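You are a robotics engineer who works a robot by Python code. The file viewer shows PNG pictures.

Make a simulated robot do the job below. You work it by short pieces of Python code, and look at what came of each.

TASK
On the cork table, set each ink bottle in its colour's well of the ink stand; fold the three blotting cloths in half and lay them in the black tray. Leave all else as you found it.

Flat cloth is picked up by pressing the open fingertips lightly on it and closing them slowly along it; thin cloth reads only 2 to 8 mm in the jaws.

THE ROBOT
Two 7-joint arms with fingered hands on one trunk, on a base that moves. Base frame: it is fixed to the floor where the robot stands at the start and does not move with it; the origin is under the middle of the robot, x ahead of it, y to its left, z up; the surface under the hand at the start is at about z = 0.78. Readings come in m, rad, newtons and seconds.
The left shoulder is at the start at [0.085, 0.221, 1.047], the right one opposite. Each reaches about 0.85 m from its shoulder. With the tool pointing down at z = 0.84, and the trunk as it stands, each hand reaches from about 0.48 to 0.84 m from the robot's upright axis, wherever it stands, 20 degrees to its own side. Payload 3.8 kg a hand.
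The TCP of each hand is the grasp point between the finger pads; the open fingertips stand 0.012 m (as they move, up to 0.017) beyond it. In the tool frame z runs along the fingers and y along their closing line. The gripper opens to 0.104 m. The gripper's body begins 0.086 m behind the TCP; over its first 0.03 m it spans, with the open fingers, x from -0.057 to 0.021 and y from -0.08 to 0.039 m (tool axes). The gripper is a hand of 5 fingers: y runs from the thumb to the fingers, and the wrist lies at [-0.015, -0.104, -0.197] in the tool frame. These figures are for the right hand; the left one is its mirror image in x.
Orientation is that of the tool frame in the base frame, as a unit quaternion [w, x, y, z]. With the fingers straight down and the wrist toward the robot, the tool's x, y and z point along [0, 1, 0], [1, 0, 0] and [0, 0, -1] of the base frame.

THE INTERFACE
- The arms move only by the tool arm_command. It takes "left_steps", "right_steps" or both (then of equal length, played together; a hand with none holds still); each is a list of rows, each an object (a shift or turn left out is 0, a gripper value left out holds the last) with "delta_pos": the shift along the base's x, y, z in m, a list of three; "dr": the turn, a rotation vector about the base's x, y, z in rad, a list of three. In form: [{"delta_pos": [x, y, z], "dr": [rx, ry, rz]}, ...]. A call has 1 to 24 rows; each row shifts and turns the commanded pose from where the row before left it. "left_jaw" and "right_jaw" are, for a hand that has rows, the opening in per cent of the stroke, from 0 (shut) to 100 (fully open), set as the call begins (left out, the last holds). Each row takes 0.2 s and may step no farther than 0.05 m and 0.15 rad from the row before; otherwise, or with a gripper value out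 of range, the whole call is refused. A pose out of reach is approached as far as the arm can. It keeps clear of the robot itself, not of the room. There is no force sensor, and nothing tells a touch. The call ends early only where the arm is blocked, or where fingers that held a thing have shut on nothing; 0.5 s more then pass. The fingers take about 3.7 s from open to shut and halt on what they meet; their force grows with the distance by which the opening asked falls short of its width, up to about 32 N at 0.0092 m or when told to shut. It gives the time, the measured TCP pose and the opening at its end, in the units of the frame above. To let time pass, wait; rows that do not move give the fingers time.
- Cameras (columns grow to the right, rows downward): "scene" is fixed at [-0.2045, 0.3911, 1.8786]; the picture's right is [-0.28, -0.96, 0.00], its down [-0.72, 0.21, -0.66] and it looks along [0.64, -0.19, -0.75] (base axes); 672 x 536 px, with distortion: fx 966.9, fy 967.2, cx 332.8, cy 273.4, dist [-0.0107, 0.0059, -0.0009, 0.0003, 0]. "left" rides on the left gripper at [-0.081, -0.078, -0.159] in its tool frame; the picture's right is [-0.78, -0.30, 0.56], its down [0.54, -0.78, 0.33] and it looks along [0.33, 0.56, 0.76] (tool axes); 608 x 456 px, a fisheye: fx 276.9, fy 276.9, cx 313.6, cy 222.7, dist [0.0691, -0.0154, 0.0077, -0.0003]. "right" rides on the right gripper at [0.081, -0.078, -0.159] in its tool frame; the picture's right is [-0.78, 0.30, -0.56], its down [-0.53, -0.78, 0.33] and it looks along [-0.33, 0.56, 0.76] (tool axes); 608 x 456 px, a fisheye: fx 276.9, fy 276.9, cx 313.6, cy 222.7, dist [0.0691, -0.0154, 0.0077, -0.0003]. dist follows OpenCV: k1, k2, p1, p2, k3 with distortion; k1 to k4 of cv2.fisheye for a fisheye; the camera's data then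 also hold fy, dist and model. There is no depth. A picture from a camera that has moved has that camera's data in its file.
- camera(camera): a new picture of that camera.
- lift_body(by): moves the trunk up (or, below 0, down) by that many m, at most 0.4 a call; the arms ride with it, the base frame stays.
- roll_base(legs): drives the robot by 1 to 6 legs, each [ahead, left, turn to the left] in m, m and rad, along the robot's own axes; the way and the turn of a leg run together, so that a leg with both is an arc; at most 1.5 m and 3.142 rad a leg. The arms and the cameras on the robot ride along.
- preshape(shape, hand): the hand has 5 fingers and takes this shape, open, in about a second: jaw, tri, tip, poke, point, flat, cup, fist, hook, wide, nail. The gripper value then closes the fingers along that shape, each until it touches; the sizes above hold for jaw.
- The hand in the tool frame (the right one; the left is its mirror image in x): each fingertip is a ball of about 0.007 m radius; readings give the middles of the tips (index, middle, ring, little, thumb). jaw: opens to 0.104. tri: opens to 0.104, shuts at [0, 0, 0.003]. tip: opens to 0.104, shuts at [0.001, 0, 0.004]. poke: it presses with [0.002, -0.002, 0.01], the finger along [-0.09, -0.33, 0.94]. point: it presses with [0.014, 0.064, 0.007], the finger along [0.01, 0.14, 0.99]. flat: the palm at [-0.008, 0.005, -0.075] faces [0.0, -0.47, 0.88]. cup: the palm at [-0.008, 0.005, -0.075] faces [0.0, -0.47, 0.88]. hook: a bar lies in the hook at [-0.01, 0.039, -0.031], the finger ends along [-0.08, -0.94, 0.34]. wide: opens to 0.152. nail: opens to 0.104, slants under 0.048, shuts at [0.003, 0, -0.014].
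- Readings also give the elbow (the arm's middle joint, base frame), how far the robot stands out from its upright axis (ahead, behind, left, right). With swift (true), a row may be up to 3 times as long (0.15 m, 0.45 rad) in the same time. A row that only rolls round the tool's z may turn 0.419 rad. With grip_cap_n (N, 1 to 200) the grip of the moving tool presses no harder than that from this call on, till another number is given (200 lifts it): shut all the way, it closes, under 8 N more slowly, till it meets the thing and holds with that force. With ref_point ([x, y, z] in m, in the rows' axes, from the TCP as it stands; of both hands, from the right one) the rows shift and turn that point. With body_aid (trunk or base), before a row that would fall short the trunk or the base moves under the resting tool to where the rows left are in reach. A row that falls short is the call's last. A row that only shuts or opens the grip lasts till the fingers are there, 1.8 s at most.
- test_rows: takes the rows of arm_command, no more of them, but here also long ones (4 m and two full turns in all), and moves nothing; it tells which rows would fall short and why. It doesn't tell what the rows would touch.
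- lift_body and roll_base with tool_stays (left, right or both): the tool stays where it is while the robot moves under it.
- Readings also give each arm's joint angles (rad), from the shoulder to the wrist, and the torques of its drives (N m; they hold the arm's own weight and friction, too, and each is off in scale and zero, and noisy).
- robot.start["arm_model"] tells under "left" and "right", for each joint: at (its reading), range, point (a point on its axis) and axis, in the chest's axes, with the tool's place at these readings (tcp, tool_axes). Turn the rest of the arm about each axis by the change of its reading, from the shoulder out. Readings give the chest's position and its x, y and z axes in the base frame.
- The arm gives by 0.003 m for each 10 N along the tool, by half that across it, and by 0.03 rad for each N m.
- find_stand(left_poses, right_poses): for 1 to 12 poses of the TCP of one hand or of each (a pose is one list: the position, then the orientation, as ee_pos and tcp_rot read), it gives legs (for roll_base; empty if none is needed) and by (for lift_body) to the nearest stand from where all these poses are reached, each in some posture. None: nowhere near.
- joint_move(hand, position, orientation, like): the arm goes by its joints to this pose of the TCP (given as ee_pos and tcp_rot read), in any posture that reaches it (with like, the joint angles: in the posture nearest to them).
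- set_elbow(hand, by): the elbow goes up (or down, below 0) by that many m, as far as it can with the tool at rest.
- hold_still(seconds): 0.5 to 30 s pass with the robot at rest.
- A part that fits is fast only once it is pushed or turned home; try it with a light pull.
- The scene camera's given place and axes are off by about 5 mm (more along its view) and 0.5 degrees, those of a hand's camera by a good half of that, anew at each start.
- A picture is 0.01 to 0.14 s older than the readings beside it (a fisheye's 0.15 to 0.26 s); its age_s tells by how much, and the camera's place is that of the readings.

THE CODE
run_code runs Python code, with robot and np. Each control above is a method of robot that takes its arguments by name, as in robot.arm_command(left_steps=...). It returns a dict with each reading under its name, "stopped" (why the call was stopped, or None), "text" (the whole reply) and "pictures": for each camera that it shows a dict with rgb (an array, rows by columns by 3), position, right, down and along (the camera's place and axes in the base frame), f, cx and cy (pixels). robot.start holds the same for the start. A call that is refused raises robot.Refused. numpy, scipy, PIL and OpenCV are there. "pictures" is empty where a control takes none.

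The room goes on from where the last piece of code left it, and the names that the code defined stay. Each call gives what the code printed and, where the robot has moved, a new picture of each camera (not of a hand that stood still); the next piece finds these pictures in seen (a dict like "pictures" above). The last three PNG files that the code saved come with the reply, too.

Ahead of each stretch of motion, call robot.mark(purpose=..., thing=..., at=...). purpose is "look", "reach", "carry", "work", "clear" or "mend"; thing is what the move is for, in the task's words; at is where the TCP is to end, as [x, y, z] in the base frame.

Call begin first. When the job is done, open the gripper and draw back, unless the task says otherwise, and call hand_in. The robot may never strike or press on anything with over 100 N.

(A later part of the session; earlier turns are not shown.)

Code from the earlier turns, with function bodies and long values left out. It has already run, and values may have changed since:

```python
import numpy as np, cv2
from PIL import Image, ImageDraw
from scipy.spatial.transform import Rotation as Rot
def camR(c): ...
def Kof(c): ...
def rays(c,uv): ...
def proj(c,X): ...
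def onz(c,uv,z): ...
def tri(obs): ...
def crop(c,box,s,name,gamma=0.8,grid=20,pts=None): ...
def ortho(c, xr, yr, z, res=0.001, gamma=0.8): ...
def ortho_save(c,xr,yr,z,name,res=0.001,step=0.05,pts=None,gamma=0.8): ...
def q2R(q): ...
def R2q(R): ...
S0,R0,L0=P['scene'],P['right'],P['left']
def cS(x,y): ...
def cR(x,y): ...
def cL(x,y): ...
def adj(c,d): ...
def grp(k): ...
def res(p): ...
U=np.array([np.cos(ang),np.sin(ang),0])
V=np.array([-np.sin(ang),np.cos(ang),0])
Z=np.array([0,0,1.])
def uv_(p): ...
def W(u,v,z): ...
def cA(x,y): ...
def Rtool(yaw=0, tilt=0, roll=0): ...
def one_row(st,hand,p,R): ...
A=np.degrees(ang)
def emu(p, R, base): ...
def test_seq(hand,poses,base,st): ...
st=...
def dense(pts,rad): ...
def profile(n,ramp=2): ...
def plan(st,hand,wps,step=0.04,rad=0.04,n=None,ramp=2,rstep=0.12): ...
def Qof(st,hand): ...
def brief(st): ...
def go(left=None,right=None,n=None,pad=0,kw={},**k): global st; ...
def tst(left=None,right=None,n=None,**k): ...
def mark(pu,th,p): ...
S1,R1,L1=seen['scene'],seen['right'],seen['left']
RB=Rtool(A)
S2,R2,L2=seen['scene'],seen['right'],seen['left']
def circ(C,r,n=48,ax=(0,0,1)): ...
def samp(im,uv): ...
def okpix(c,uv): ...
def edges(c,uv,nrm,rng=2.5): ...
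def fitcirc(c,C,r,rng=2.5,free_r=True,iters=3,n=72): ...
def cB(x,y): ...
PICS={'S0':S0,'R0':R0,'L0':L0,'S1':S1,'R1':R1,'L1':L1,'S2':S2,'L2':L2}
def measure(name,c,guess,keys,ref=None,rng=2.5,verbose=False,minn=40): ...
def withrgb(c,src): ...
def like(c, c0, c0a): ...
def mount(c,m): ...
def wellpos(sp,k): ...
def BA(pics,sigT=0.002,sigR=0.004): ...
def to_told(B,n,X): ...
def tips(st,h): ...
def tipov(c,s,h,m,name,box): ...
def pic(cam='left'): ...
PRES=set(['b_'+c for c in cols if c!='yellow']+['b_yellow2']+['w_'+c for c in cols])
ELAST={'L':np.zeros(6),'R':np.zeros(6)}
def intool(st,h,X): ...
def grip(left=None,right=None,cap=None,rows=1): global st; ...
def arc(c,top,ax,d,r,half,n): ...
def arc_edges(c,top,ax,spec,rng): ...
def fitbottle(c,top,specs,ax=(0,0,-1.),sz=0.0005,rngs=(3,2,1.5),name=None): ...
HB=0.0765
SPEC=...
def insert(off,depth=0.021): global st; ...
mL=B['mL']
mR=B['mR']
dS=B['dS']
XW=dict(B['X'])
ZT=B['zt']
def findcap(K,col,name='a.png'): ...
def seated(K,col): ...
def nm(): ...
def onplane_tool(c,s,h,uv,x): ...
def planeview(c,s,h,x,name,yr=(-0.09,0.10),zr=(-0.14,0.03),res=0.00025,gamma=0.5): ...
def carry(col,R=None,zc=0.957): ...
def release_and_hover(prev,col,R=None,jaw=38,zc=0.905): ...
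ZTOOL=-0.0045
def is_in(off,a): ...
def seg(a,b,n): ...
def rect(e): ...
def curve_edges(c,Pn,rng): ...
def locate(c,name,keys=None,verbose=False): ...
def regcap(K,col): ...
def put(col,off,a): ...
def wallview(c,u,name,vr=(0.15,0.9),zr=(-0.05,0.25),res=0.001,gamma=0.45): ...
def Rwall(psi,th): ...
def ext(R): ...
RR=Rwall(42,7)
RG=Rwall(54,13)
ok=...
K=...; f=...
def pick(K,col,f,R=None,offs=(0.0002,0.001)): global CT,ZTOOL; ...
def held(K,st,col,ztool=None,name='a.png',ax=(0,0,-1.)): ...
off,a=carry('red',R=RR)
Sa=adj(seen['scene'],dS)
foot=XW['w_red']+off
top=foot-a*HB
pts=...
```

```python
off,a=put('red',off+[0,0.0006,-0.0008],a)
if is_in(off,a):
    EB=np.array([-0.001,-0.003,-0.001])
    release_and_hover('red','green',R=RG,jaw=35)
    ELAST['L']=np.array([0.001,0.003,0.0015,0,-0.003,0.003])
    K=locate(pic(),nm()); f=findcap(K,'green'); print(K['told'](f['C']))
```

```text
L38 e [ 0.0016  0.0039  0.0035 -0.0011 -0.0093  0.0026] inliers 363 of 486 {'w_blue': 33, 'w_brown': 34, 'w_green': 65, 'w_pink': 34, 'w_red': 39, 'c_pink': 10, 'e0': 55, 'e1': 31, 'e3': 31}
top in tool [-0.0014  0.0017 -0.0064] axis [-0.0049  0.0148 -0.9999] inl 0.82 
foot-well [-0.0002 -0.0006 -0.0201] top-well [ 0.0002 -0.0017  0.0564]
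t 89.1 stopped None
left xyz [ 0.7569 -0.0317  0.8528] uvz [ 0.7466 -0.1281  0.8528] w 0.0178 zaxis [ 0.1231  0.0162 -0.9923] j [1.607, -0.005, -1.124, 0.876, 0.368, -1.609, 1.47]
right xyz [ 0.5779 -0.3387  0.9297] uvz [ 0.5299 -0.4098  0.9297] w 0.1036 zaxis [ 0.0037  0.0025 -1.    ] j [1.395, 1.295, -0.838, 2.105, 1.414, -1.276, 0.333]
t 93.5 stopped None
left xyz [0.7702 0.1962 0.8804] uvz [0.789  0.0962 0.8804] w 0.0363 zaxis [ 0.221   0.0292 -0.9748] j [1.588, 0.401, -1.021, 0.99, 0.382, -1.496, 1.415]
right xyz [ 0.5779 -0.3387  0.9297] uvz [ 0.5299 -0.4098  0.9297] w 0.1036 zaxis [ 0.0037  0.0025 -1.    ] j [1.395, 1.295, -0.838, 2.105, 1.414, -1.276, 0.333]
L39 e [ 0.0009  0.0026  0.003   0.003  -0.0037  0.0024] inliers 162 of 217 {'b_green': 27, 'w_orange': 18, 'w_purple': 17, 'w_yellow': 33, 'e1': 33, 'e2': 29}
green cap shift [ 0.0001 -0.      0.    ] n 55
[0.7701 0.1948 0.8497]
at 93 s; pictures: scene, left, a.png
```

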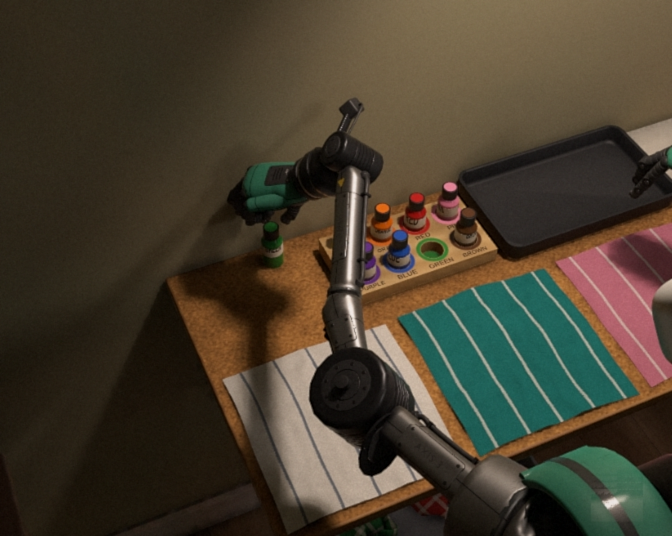

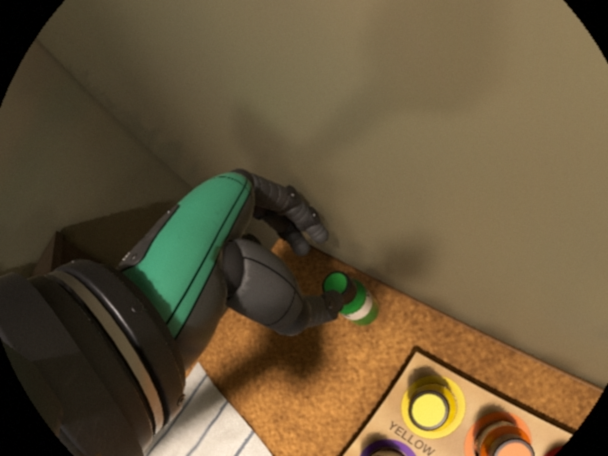

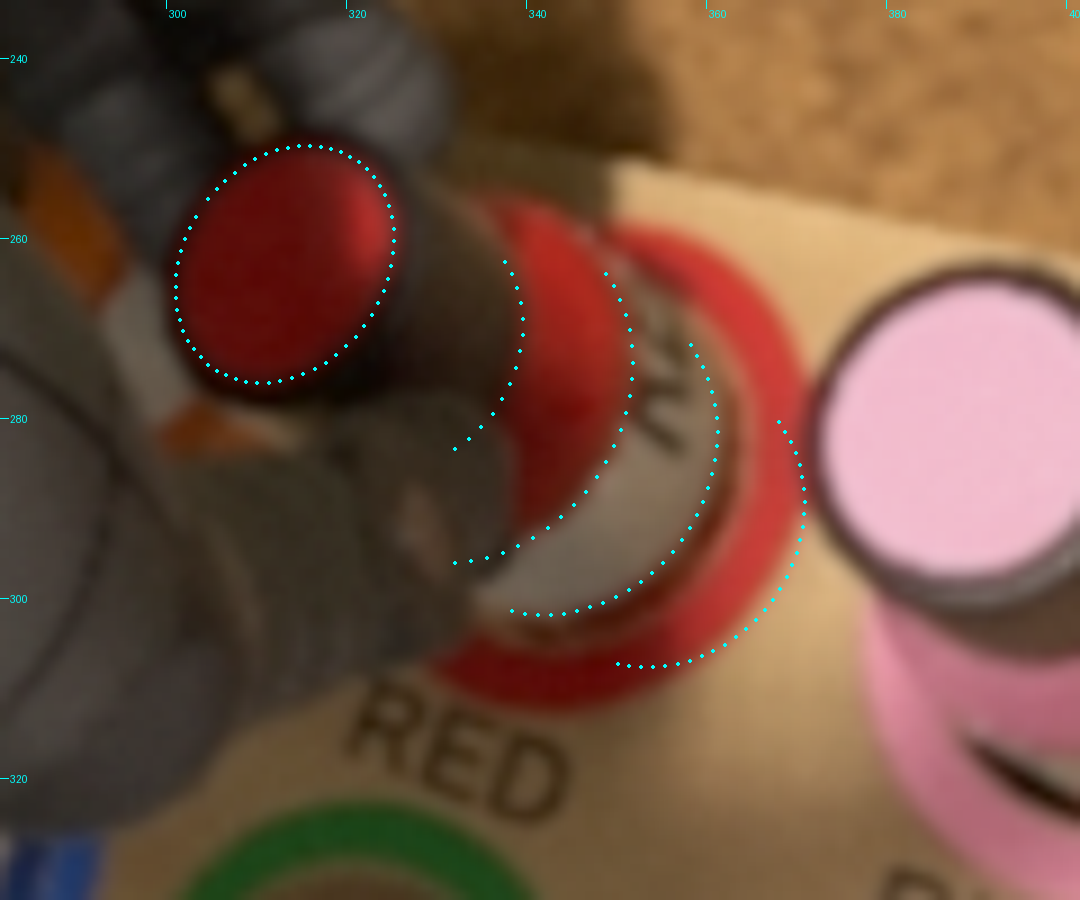

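```python
EW=np.array([-0.0035,-0.005,-0.002])
pick(K,'green',f,R=RG)
ELAST['L']=np.array([0.0015,0.0035,0.003,0.0,-0.006,0.003])
off,a=carry('green',R=RG)
Sa=adj(pic('scene'),dS); foot=XW['w_green']+off; top=foot-a*HB
pts=np.vstack([proj(Sa,arc(Sa,top,a,d,r,(-90,90),9)) for d,r in((0.0318,0.0157),(0.0516,0.0157),(0.0762,0.0155))]+[proj(Sa,circ(XW['w_green'],0.024,24))])
crop(Sa,(403,195,463,270),12,'b.png',pts=pts,gamma=0.5)
```

```text
L40 e [0.0013 0.0022 0.0031 0.0049 0.0007 0.0023] inliers 163 of 212 {'b_green': 36, 'w_orange': 17, 'w_purple': 16, 'w_yellow': 30, 'e1': 31, 'e2': 28}
cap middle in tool [0.0006 0.0018 0.0051]
width 0.0163 [[-0.0083, 0.0128, 0.0045], [0.0096, 0.015, 0.0038], [0.0255, -0.0068, -0.0602], [0.0363, -0.0085, -0.0656], [0.0005, -0.0181, 0.0024]]
L41 e [0.0024 0.0019 0.0024 0.0051 0.0033 0.001 ] inliers 124 of 175 {'w_orange': 15, 'w_purple': 12, 'w_yellow': 30, 'e1': 31, 'e2': 28}
cap after closing [-0.0001  0.0028 -0.0043]
t 99.7 stopped None
left xyz [ 0.698  -0.0387  0.8846] uvz [ 0.6873 -0.1276  0.8846] w 0.017 zaxis [ 0.2194  0.0237 -0.9753] j [1.593, 0.117, -1.176, 1.255, 0.391, -1.909, 1.792]
right xyz [ 0.5779 -0.3387  0.9297] uvz [ 0.5299 -0.4098  0.9297] w 0.1036 zaxis [ 0.0037  0.0025 -1.    ] j [1.395, 1.295, -0.838, 2.105, 1.414, -1.274, 0.333]
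L42 e [ 0.0009  0.0011  0.002   0.0034 -0.0073  0.0014] inliers 343 of 486 {'w_blue': 14, 'w_brown': 52, 'w_green': 44, 'w_orange': 28, 'w_pink': 28, 'w_red': 47, 'w_yellow': 10, 'e0': 29, 'e1': 28, 'e3': 36}
top in tool [ 0.0011  0.0014 -0.0048] axis [ 0.0264 -0.0012 -0.9997] inl 0.86 
foot-well [-0.0006 -0.0018  0.0086] top-well [-0.0026 -0.0017  0.0851]
at 100 s; pictures: scene, left, a.png, b.png
```

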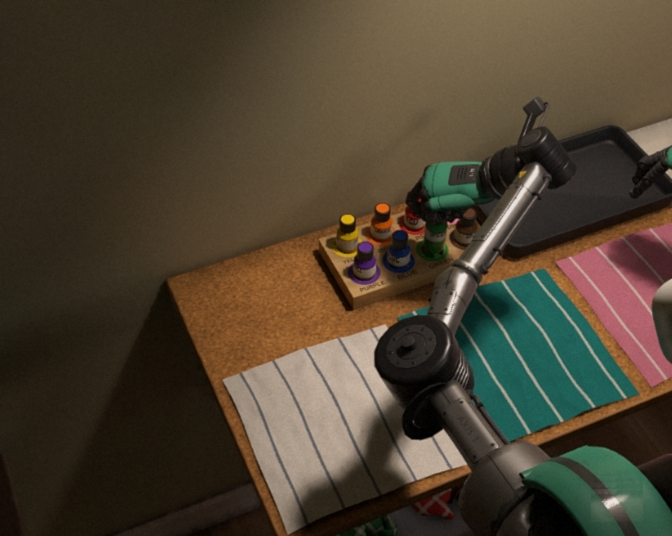

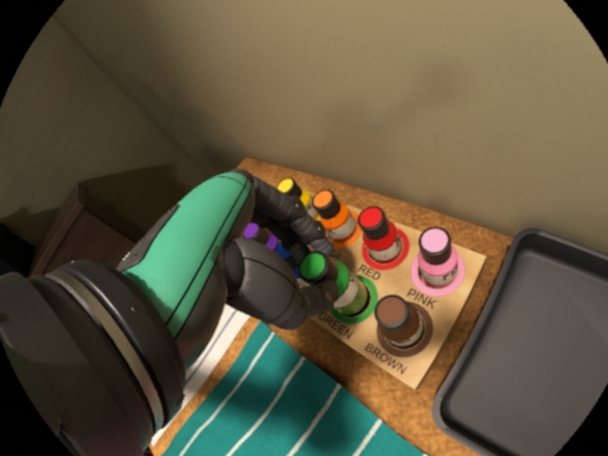

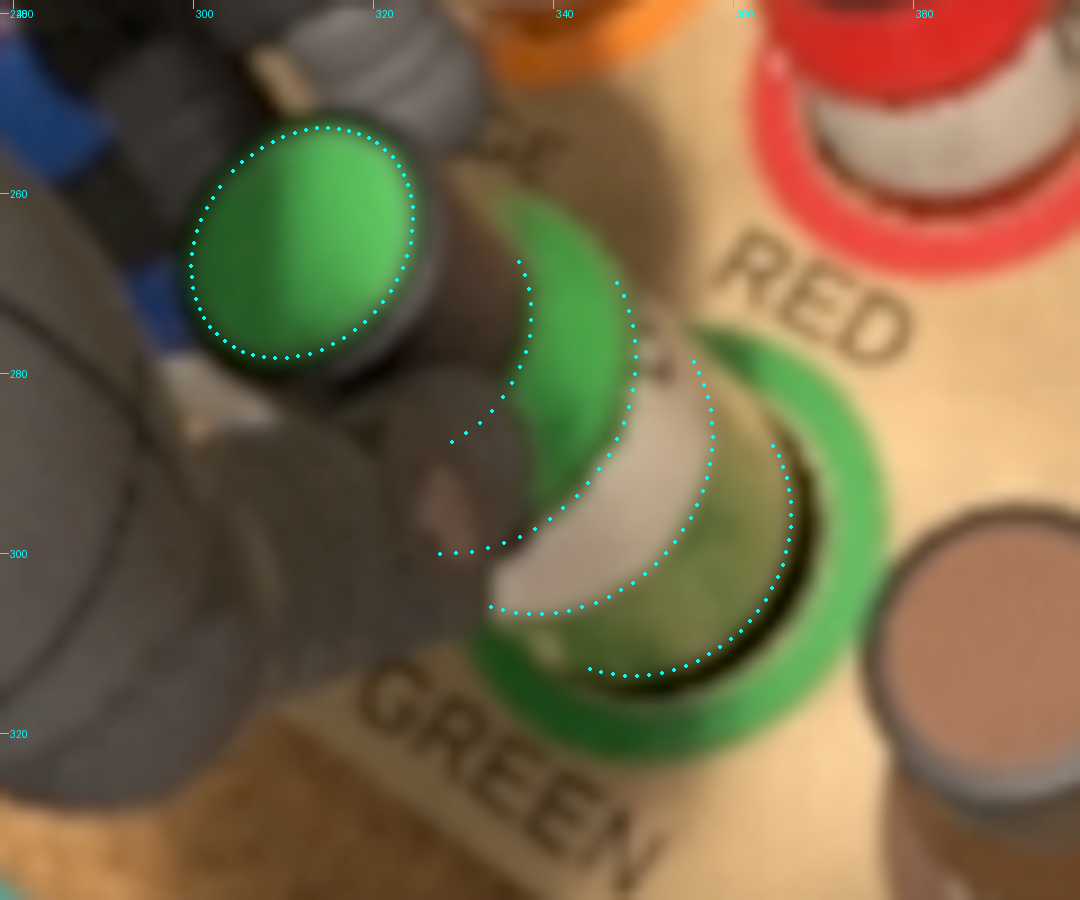

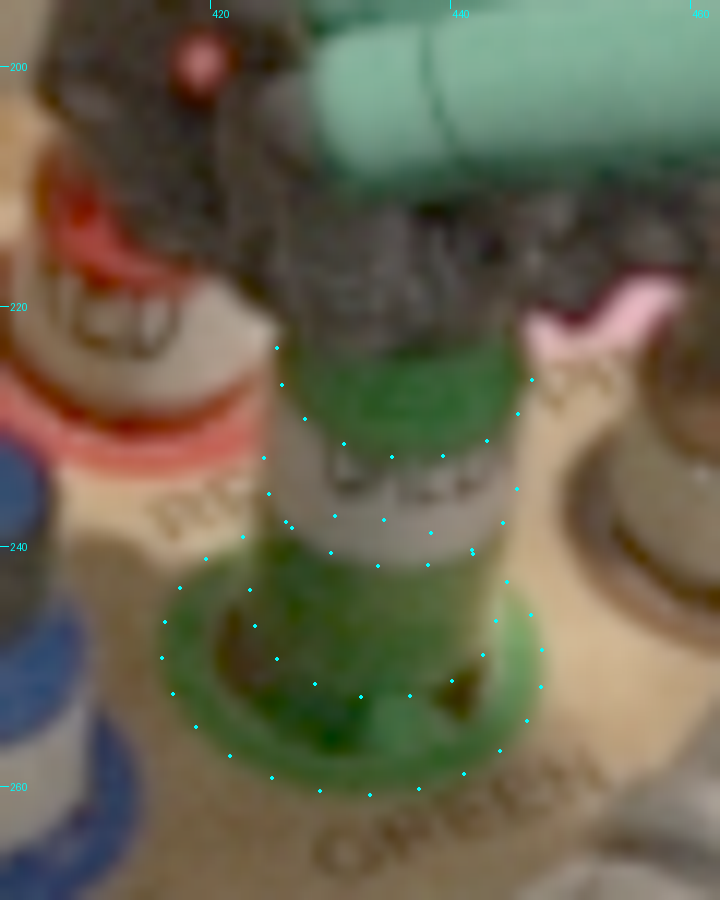

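```python
off,a=put('green',off+[0,0.0007,0],a); print(is_in(off,a))
def uvview(c,ur,vr,z,name=None,res=0.001,step=0.05,gamma=0.7,pts=None):
    us=np.arange(ur[1],ur[0],-res); vs=np.arange(vr[1],vr[0],-res); Uu,Vv=np.meshgrid(us,vs,indexing='ij')
    Pn=Uu.ravel()[:,None]*U+Vv.ravel()[:,None]*V+z*Z
    uv=proj(c,Pn).astype(np.float32).reshape(len(us),len(vs),2)
    a=(255*(cv2.remap(c['rgb'],uv[...,0],uv[...,1],cv2.INTER_CUBIC)/255.)**gamma).astype(np.uint8)
    I=Image.fromarray(a); D=ImageDraw.Draw(I,'RGBA')
    for x in np.arange(np.ceil(ur[0]/step)*step,ur[1],step):
        r=(ur[1]-x)/res; D.line([0,r,I.width,r],fill=(0,255,255,60)); D.text((2,r),f'{x:.2f}',fill=(0,255,255))
    for y in np.arange(np.ceil(vr[0]/step)*step,vr[1],step):
        q=(vr[1]-y)/res; D.line([q,0,q,I.height],fill=(0,255,255,60)); D.text((q+2,2),f'{y:.2f}',fill=(0,255,255))
    if pts is not None:
        for p in pts:
            r=(ur[1]-p[0])/res; q=(vr[1]-p[1])/res; D.ellipse([q-2,r-2,q+2,r+2],fill=(255,0,0))
    if name: I.save(name)
    return I
uvview(adj(S2,dS),(0.3,0.9),(-0.65,0.3),ZT+0.002,'a.png',res=0.0007)
R2a=mount(R2,mR)
uvview(R2a,(0.25,0.9),(-0.9,0.05),ZT+0.002,'b.png',res=0.0007)
uvview(locate(PICS['L21'],'L21')['g'],(0.55,0.9),(-0.62,-0.15),ZT+0.025,'c.png',res=0.0005,step=0.02,gamma=0.5)
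```

```text
L43 e [ 0.0019  0.0025  0.0019  0.0027 -0.0044 -0.0005] inliers 325 of 475 {'w_blue': 17, 'w_brown': 35, 'w_green': 36, 'w_orange': 16, 'w_pink': 42, 'w_red': 50, 'e0': 27, 'e1': 23, 'e2': 10, 'e3': 35}
top in tool [ 0.0009  0.0018 -0.0047] axis [ 0.0175 -0.0081 -0.9998] inl 0.82 
foot-well [ 0.0001 -0.0002 -0.0209] top-well [-0.0013  0.0004  0.0556]
t 101.4 stopped None
left xyz [ 0.6982 -0.0381  0.8552] uvz [ 0.6876 -0.127   0.8552] w 0.017 zaxis [ 0.2194  0.0239 -0.9753] j [1.543, 0.12, -1.192, 1.251, 0.361, -1.871, 1.819]
right xyz [ 0.5776 -0.3387  0.9298] uvz [ 0.5296 -0.4097  0.9298] w 0.1036 zaxis [ 0.0037  0.0025 -1.    ] j [1.393, 1.295, -0.838, 2.105, 1.414, -1.274, 0.333]
True
L21 e [0.0023 0.001  0.0003 0.006  0.0004 0.0033] inliers 415 of 488 {'w_blue': 46, 'w_brown': 49, 'w_green': 34, 'w_pink': 32, 'w_purple': 72, 'w_red': 14, 'w_yellow': 25, 'e0': 53, 'e1': 11, 'e2': 25, 'e3': 36}
at 101 s; pictures: scene, left, a.png, b.png, c.png
```

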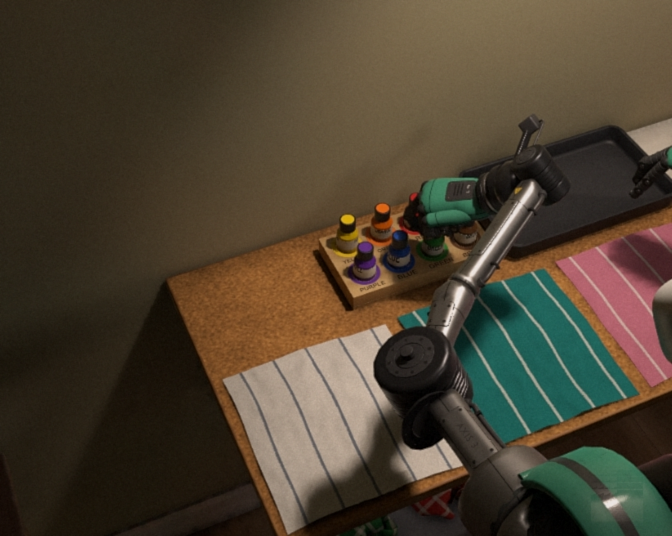

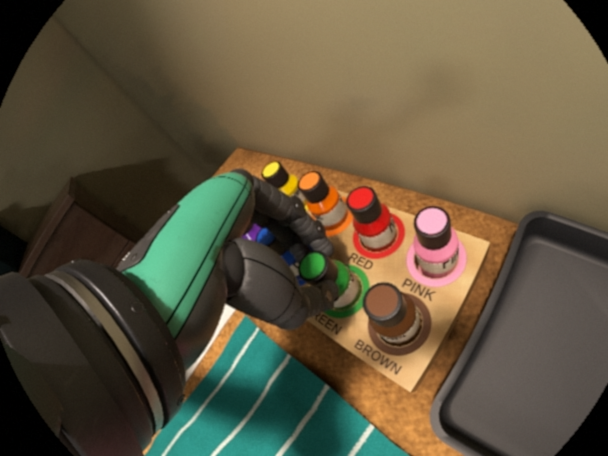

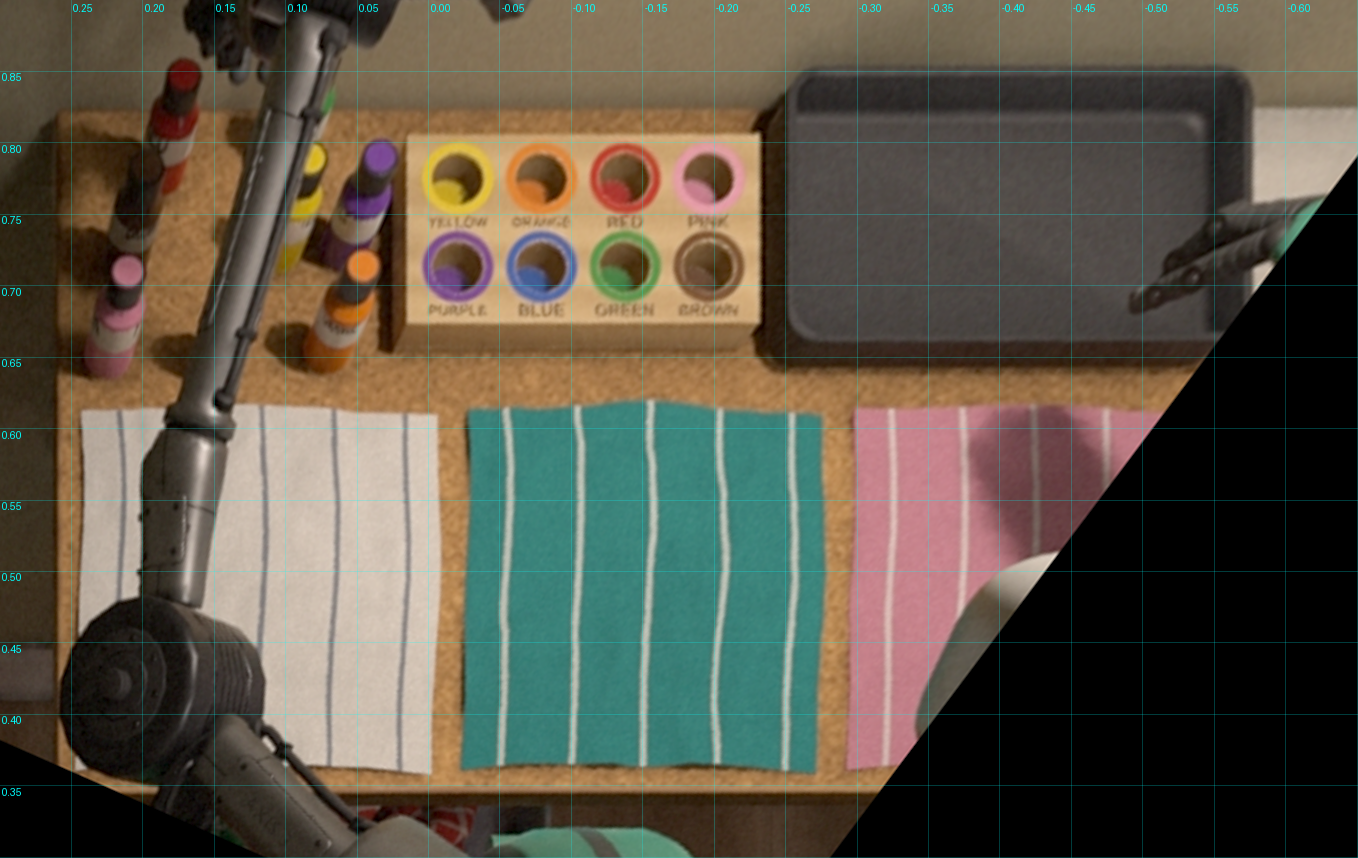

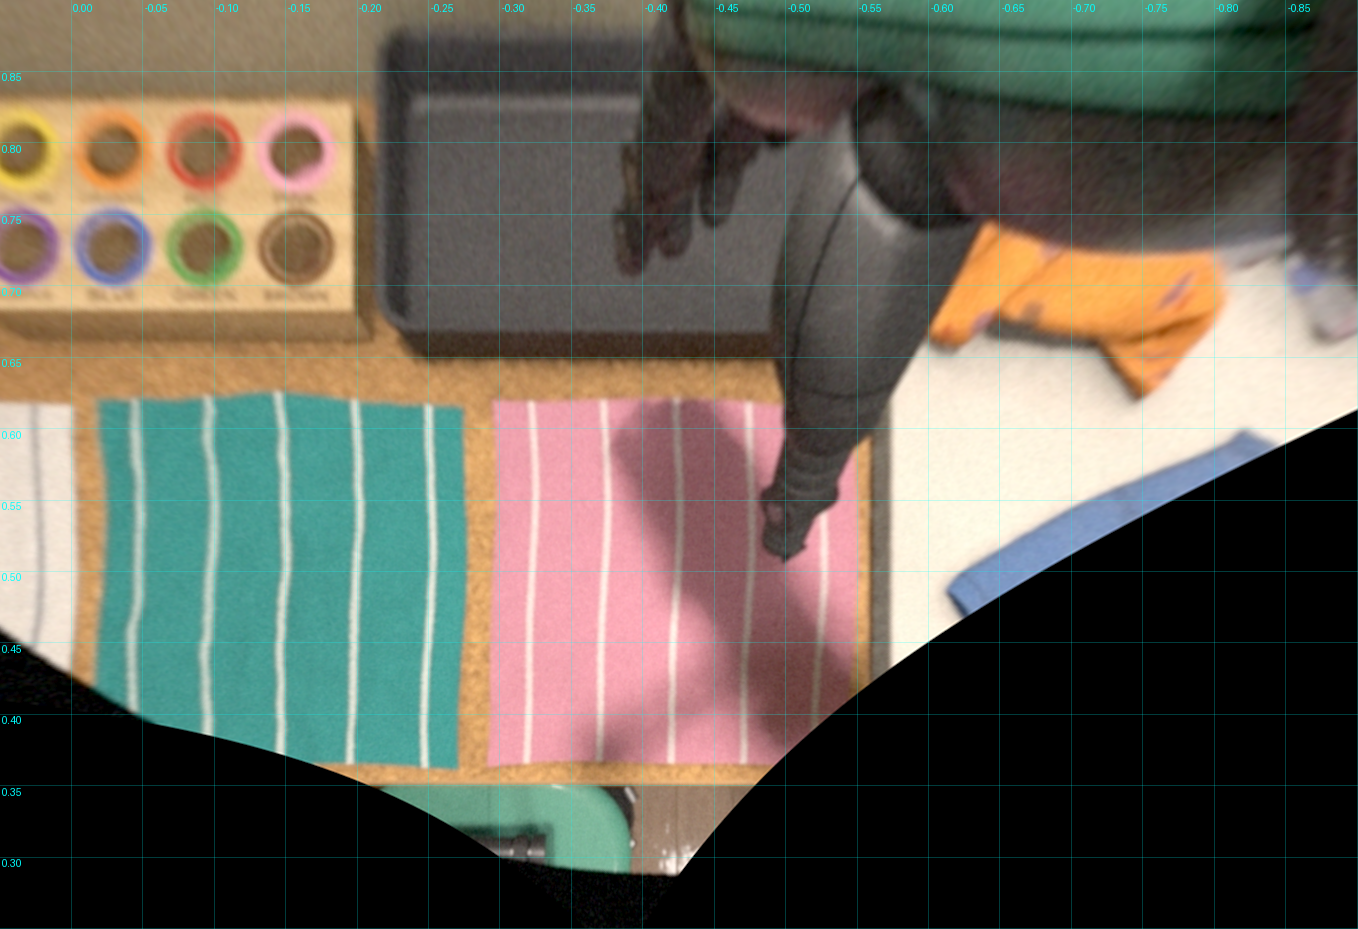

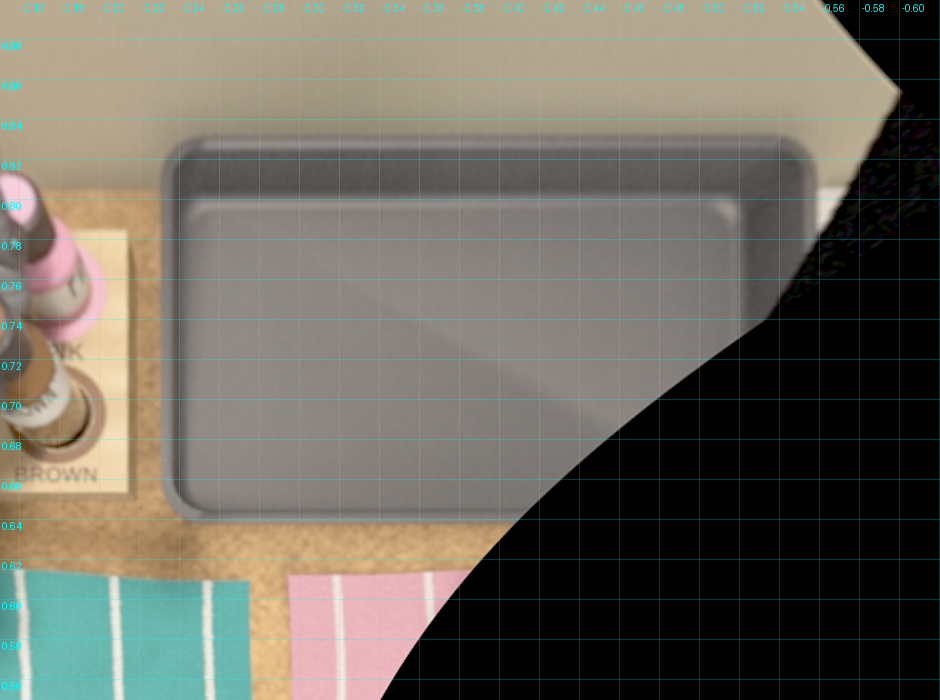

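```python
def curbase():
    x,y,h=st['robot x, y, heading']; return np.array([x,y,0])
print(uv_(curbase()), st['robot x, y, heading'])
def Rc(hand,tilt=0,roll=7):
    # roll leans the wrist outward
    return Rtool(A,tilt,0) if roll==0 else Rot.from_rotvec(-np.radians(tilt)*V).as_matrix()@Rot.from_rotvec(np.radians(roll if hand=='right' else -roll)*U).as_matrix()@Rtool(A)
print(uv_(Rc('right')@np.array([0.081,-0.078,-0.159])),uv_(Rc('left')@np.array([-0.081,-0.078,-0.159])))
def test2(seq,base,half=0.097,roll=7,first=None):
    sh=curbase()-W(base[0],base[1],0); a={}
    for h,sg in(('left',1),('right',-1)):
        p0=np.array(st[h+'_ee_pos']); Q0=Qof(st,h); rows=[]
        for i,(u,v,z,t) in enumerate(seq):
            hh=half if i else 0.2
            p=W(u,v+sg*hh,z)+sh; R=Rc(h,t,roll)
            rows.append({'delta_pos':(p-p0).tolist(),'dr':Rot.from_matrix(R@Q0.T).as_rotvec().tolist()}); p0,Q0=p,R
        a[h+'_steps']=rows
    t=robot.test_rows(**a)['text']; return ' | '.join(l for l in t.split('\n') if 'fingertips' not in l)
def pickseq(v,b): return [(0.53,b[1],0.93,0),(0.488,v,0.83,0),(0.488,v,0.787,0),(0.488,v,0.86,5),(0.488,v,0.94,20)]
trayseq=[(0.79,-0.391,0.94,28),(0.79,-0.391,0.88,28),(0.70,-0.391,0.81,28),(0.66,-0.391,0.88,20)]
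for bu in(0.015,-0.04):
    for bv in(0.0,0.06): print('white',bu,bv,test2(pickseq(0.119,(bu,bv)),(bu,bv)))
    for bv in(-0.28,):
        print('teal',bu,bv,test2(pickseq(-0.15,(bu,bv))+trayseq,(bu,bv)))
        print('pink',bu,bv,test2(pickseq(-0.421,(bu,bv))+trayseq,(bu,bv)))
```

```text
[[ 0.0151 -0.1649  0.    ]] [0.036, -0.1616, 0.126]
[[-0.078   0.061   0.1677]] [[-0.078  -0.061   0.1677]]
white 0.015 0.0 left hand would fall short: row 5 (row 5: joint 4 at its end (1 is at the shoulder); short by 0.045 m and 0.157 rad; the last pose is in reach with the trunk moved by 0.1 m; with body_aid the robot looks for a place from which the rows are in reach)
white 0.015 0.06 left hand would fall short: row 5 (row 5: joint 4 at its end (1 is at the shoulder); short by 0.047 m and 0.175 rad; the last pose is in reach with the trunk moved by 0.1 m; with body_aid the robot looks for a place from which the rows are in reach)
teal 0.015 -0.28 left hand would fall short: row 5 (row 5: joint 4 at its end (1 is at the shoulder); short by 0.04 m and 0.14 rad; another posture of the arm reaches the last pose; with body_aid the robot looks for a place from which the rows are in reach)
pink 0.015 -0.28 right hand would fall short: row 5 (row 5: joint 4 at its end (1 is at the shoulder); short by 0.03 m and 0.105 rad; another posture of the arm reaches the last pose; with body_aid the robot looks for a place from which the rows are in reach)
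white -0.04 0.0 every row is in reach
white -0.04 0.06 every row is in reach
teal -0.04 -0.28 every row is in reach
pink -0.04 -0.28 every row is in reach
at 101 s; pictures: scene
```

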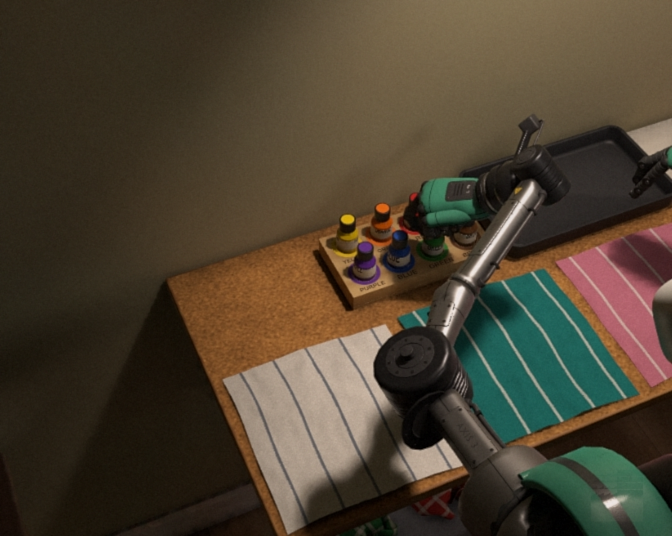

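```python
p=np.array(st['left_ee_pos']); HALF=0.097
Lw=[(np.r_[p[:2],0.91],None),(W(0.60,-0.02,0.91),Rwall(20,5)),(W(0.543,-0.046+HALF,0.875),Rc('left'))]
Rw=[(W(0.543,-0.046-HALF,0.875),Rc('right'))]
if tst(Lw,Rw,step=0.035,rad=[0.035,0.06]):
    mark('clear','green ink bottle',p+[0,0,0.05]); grip(left=40)
    mark('reach','white blotting cloth',W(0.487,0.119+HALF,0.787))
    go(Lw,Rw,step=0.035,rad=[0.035,0.06],kw=dict(right_jaw=58)); brief(st)
    if st['stopped'] is None:
        st=robot.preshape(shape='jaw',hand='left')
        st=robot.roll_base(legs=[[-0.055,0.165,0.0]]); print(st['text'])
```

```text
13 rows: every row is in reach
t 106.9 stopped None
left xyz [0.5318 0.1199 0.8744] uvz [0.5428 0.051  0.8744] w 0.0418 zaxis [ 0.0148 -0.1193 -0.9928] j [1.309, 1.227, -0.93, 2.18, 1.07, -1.295, 0.951]
right xyz [ 0.5575 -0.0723  0.8747] uvz [ 0.5437 -0.1429  0.8747] w 0.0603 zaxis [-0.0166  0.1234 -0.9922] j [1.513, 0.436, -1.19, 1.948, 0.757, -1.642, 1.332]
t: 110.0
left_ee_pos: [0.4569, 0.2768, 0.874]
left_tcp_rot: [0.045, 0.66, 0.749, -0.04]
left_grip_width: 0.098
left_shape: jaw
left_fingertips: [[-0.0052, 0.054, 0.004], [0.011, 0.0592, 0.0042], [0.0278, 0.0594, 0.0011], [0.0424, 0.0568, -0.0198], [-0.0002, -0.0585, 0.0015]]
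left_joint angles: [1.309, 1.225, -0.93, 2.18, 1.068, -1.293, 0.949]
left_joint torques: [9.6, 3.58, 7.34, 0.92, -0.49, 0.54, -0.03]
left_elbow: [0.0971, 0.503, 1.0019]
right_ee_pos: [0.4821, 0.0848, 0.8749]
right_tcp_rot: [-0.046, 0.659, 0.75, 0.04]
right_grip_width: 0.0603
right_shape: jaw
right_fingertips: [[0.006, 0.0366, 0.0043], [-0.0109, 0.0371, 0.0047], [-0.0271, 0.0381, -0.0003], [-0.0434, 0.0402, -0.0127], [-0.0002, -0.0377, 0.0029]]
right_joint angles: [1.513, 0.438, -1.19, 1.948, 0.757, -1.642, 1.332]
right_joint torques: [14.67, -2.92, 6.98, 1.68, -0.75, 0.48, -0.17]
right_elbow: [0.3468, -0.2799, 0.97]
trunk travel left (down, up): [-0.138, 0.319]
robot x, y, heading: [-0.0392, -0.0039, 0.129]
stands out: [0.61, 0.35, 0.56, 0.38]
chest position: [0.0059, 0.0009, 1.0576]
chest axes: [[0.9578, 0.118, -0.2623], [-0.1224, 0.9925, -0.0007], [0.2602, 0.0328, 0.965]]
at 110 s; pictures: scene, right, left
```

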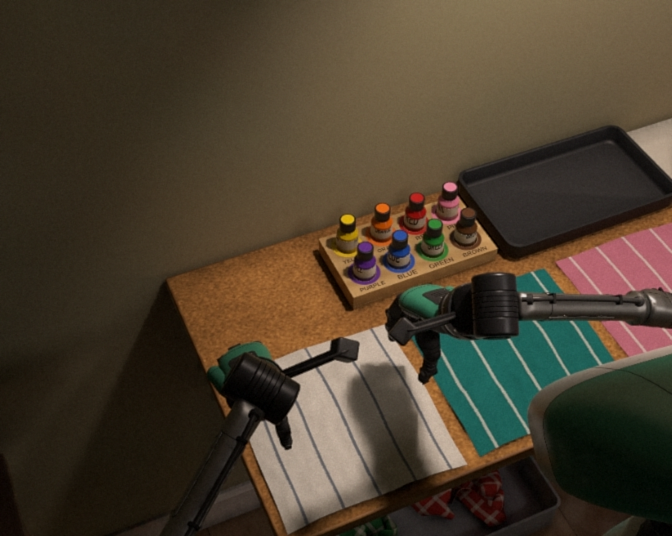

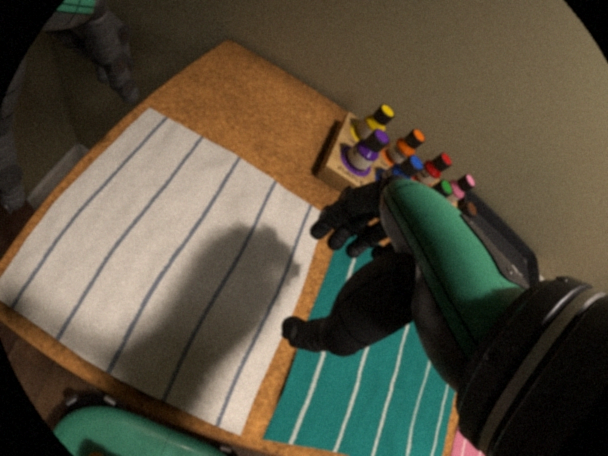

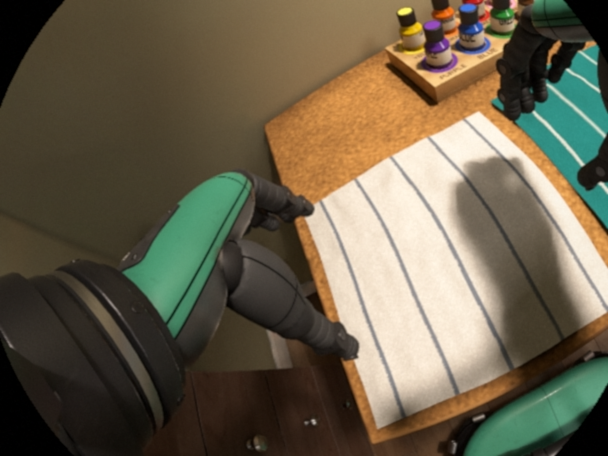

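```python
Lc=mount(seen['left'],mL); Rcam=mount(seen['right'],mR); Sa=adj(seen['scene'],dS)
ims=[uvview(c,(0.33,0.65),(-0.05,0.28),0.778,res=0.0005,step=0.02,gamma=0.9) for c in (adj(S0,dS),Lc,Rcam)]
for n,I in zip('abc',ims): I.save(n+'.png')
```

```text
at 110 s; pictures: a.png, b.png, c.png
```

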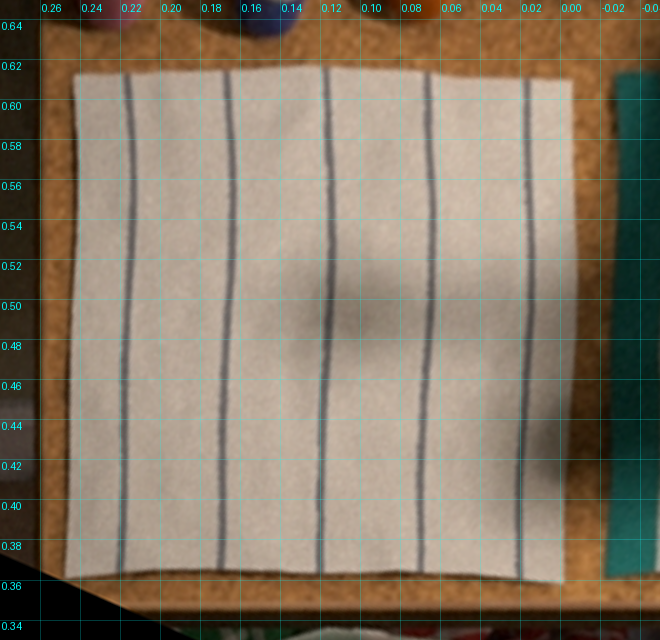

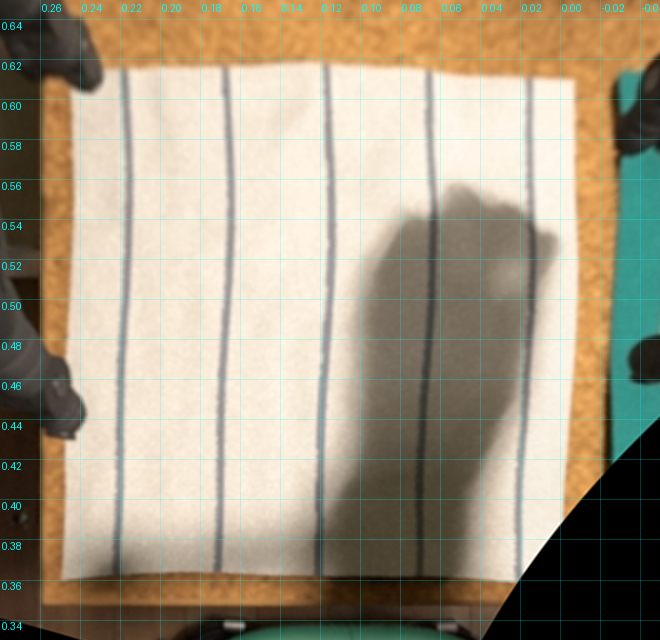

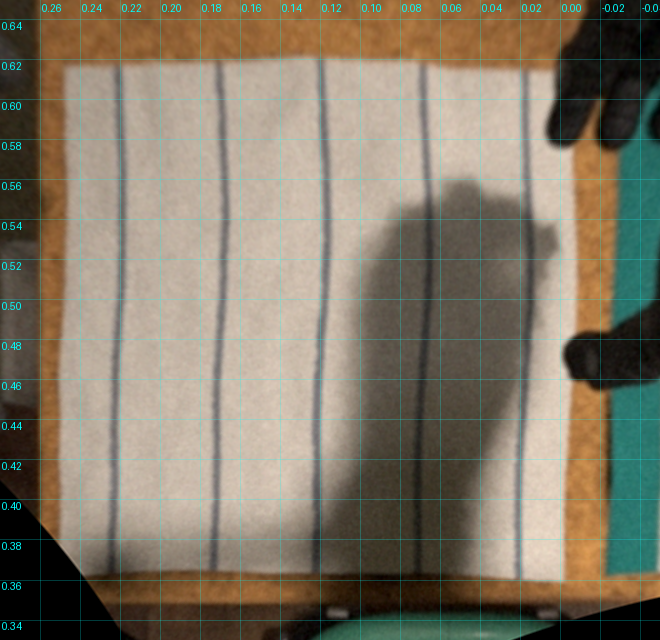

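```python
def tq(st): return {h:np.array(st[h+'_joint torques']) for h in('left','right')}
def low(st,h): t=tips(st,h); return t[:,2]-0.007
RLp,RRp=Rc('left',2,6),Rc('right',2,6)
gL=W(0.488,0.2175,0.7813+0.0113); gR=W(0.487,0.0215,0.7835+0.0113)
Lw=[(gL+[0,0,0.03],RLp),(gL+[0,0,0.005],RLp)]; Rw=[(gR+[0,0,0.03],RRp),(gR+[0,0,0.005],RRp)]
if tst(Lw,Rw,step=0.015,rad=0.01):
    mark('reach','white blotting cloth',gL)
    go(Lw,Rw,step=0.015,rad=0.01,pad=2,kw=dict(left_jaw=58,grip_cap_n=200)); brief(st)
    print(tq(st)); print(low(st,'left'),low(st,'right')); print(st['left_fingertips'],st['right_fingertips'])
    Lc=mount(pic('left'),mL); Rcam=mount(pic('right'),mR)
    for n,c in zip('ab',(Lc,Rcam)): uvview(c,(0.33,0.65),(-0.05,0.28),0.782,n+'.png',res=0.0005,step=0.02,gamma=0.9)
```

```text
8 rows: every row is in reach
t 112.6 stopped stopped in row 8 (left hand): the arm was blocked; the commanded pose is now the measured one
left xyz [0.4579 0.2789 0.8167] uvz [0.4898 0.2181 0.8167] w 0.0599 zaxis [ 0.0458 -0.099  -0.994 ] j [1.236, 1.26, -1.056, 2.192, 0.897, -1.133, 1.018]
right xyz [0.4798 0.0832 0.8149] uvz [0.4865 0.0212 0.8149] w 0.0603 zaxis [ 0.0181  0.1116 -0.9936] j [1.408, 0.461, -1.279, 1.965, 0.599, -1.559, 1.367]
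{'left': array([ 8.8 ,  3.54,  7.51,  1.52, -0.58,  0.4 , -0.01]), 'right': array([14.35, -2.12,  6.91,  2.88, -0.81,  0.47, -0.1 ])}
[0.8077 0.8063 0.8078 0.8186 0.8053] [0.8055 0.8033 0.8065 0.8171 0.8038]
[[-0.0064, 0.0368, 0.0039], [0.0109, 0.0367, 0.0035], [0.0271, 0.0381, 0.0003], [0.0428, 0.0405, -0.0121], [0.0, -0.0384, 0.0031]] [[0.006, 0.0366, 0.0043], [-0.0109, 0.0371, 0.0047], [-0.0271, 0.0381, -0.0003], [-0.0434, 0.0402, -0.0127], [-0.0002, -0.0377, 0.0029]]
at 113 s; pictures: scene, right, left, a.png, b.png
```

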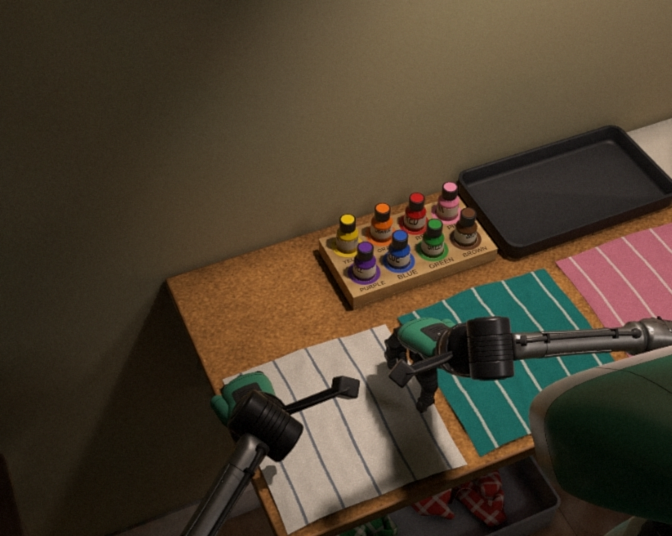

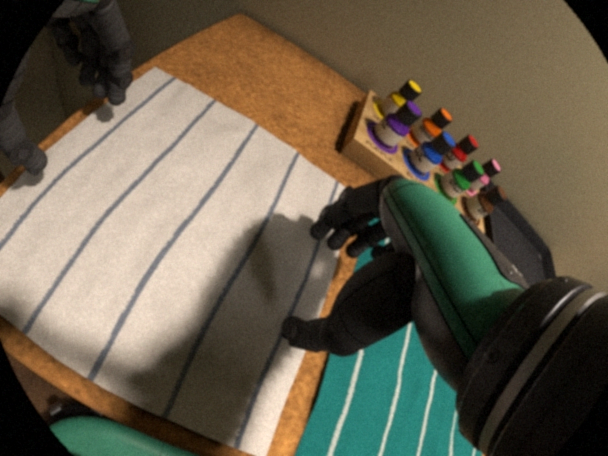

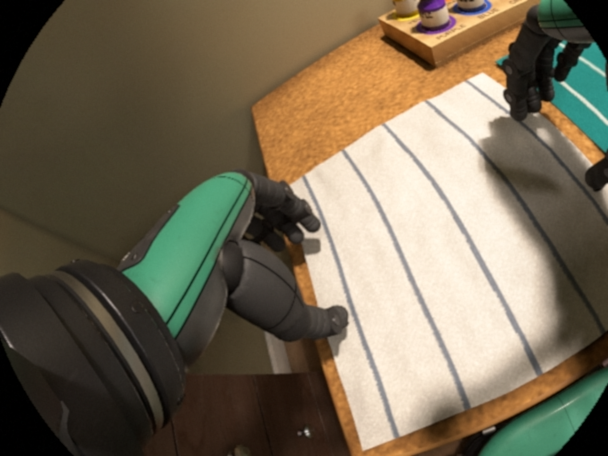

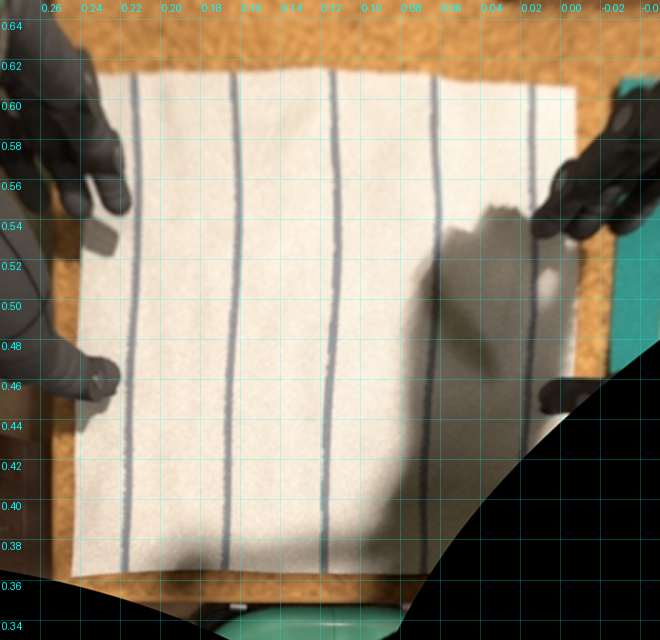

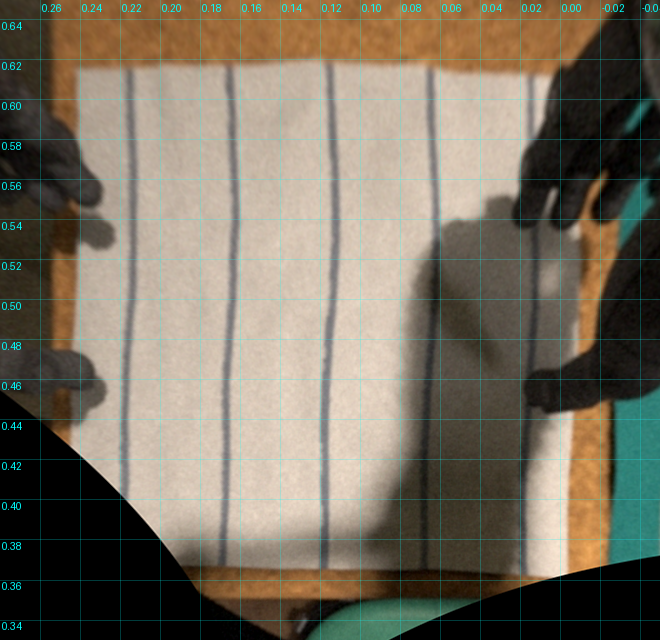

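```python
print(st['text'])
crop(L0,(100,280,480,456),3,'a.png',gamma=0.45); crop(L1,(100,280,480,456),3,'b.png',gamma=0.45); crop(seen['scene'],(0,300,340,536),4,'c.png',gamma=0.4)
```

```text
t: 112.6
left_ee_pos: [0.4579, 0.2789, 0.8167]
left_tcp_rot: [0.05, 0.661, 0.749, -0.022]
left_grip_width: 0.0599
left_shape: jaw
left_fingertips: [[-0.0064, 0.0368, 0.0039], [0.0109, 0.0367, 0.0035], [0.0271, 0.0381, 0.0003], [0.0428, 0.0405, -0.0121], [0.0, -0.0384, 0.0031]]
left_joint angles: [1.236, 1.26, -1.056, 2.192, 0.897, -1.133, 1.018]
left_joint torques: [8.8, 3.54, 7.51, 1.52, -0.58, 0.4, -0.01]
left_elbow: [0.0849, 0.5049, 0.9959]
right_ee_pos: [0.4798, 0.0832, 0.8149]
right_tcp_rot: [-0.03, 0.658, 0.751, 0.048]
right_grip_width: 0.0603
right_shape: jaw
right_fingertips: [[0.006, 0.0366, 0.0043], [-0.0109, 0.0371, 0.0047], [-0.0271, 0.0381, -0.0003], [-0.0434, 0.0402, -0.0127], [-0.0002, -0.0377, 0.0029]]
right_joint angles: [1.408, 0.461, -1.279, 1.965, 0.599, -1.559, 1.367]
right_joint torques: [14.35, -2.12, 6.91, 2.88, -0.81, 0.47, -0.1]
right_elbow: [0.3348, -0.287, 0.9429]
left joints allow a turn about the tool's z of: [3.665, -2.094]
right joints allow a turn about the tool's z of: [1.92, -3.84]
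trunk travel left (down, up): [-0.138, 0.318]
robot x, y, heading: [-0.0394, -0.004, 0.129]
stands out: [0.6, 0.35, 0.56, 0.39]
chest position: [0.0057, -0.0003, 1.0584]
chest axes: [[0.958, 0.1184, -0.2612], [-0.1225, 0.9925, 0.0004], [0.2593, 0.0316, 0.9653]]
stopped in row 8 (left hand): the arm was blocked; the commanded pose is now the measured one
at 113 s; pictures: a.png, b.png, c.png
```

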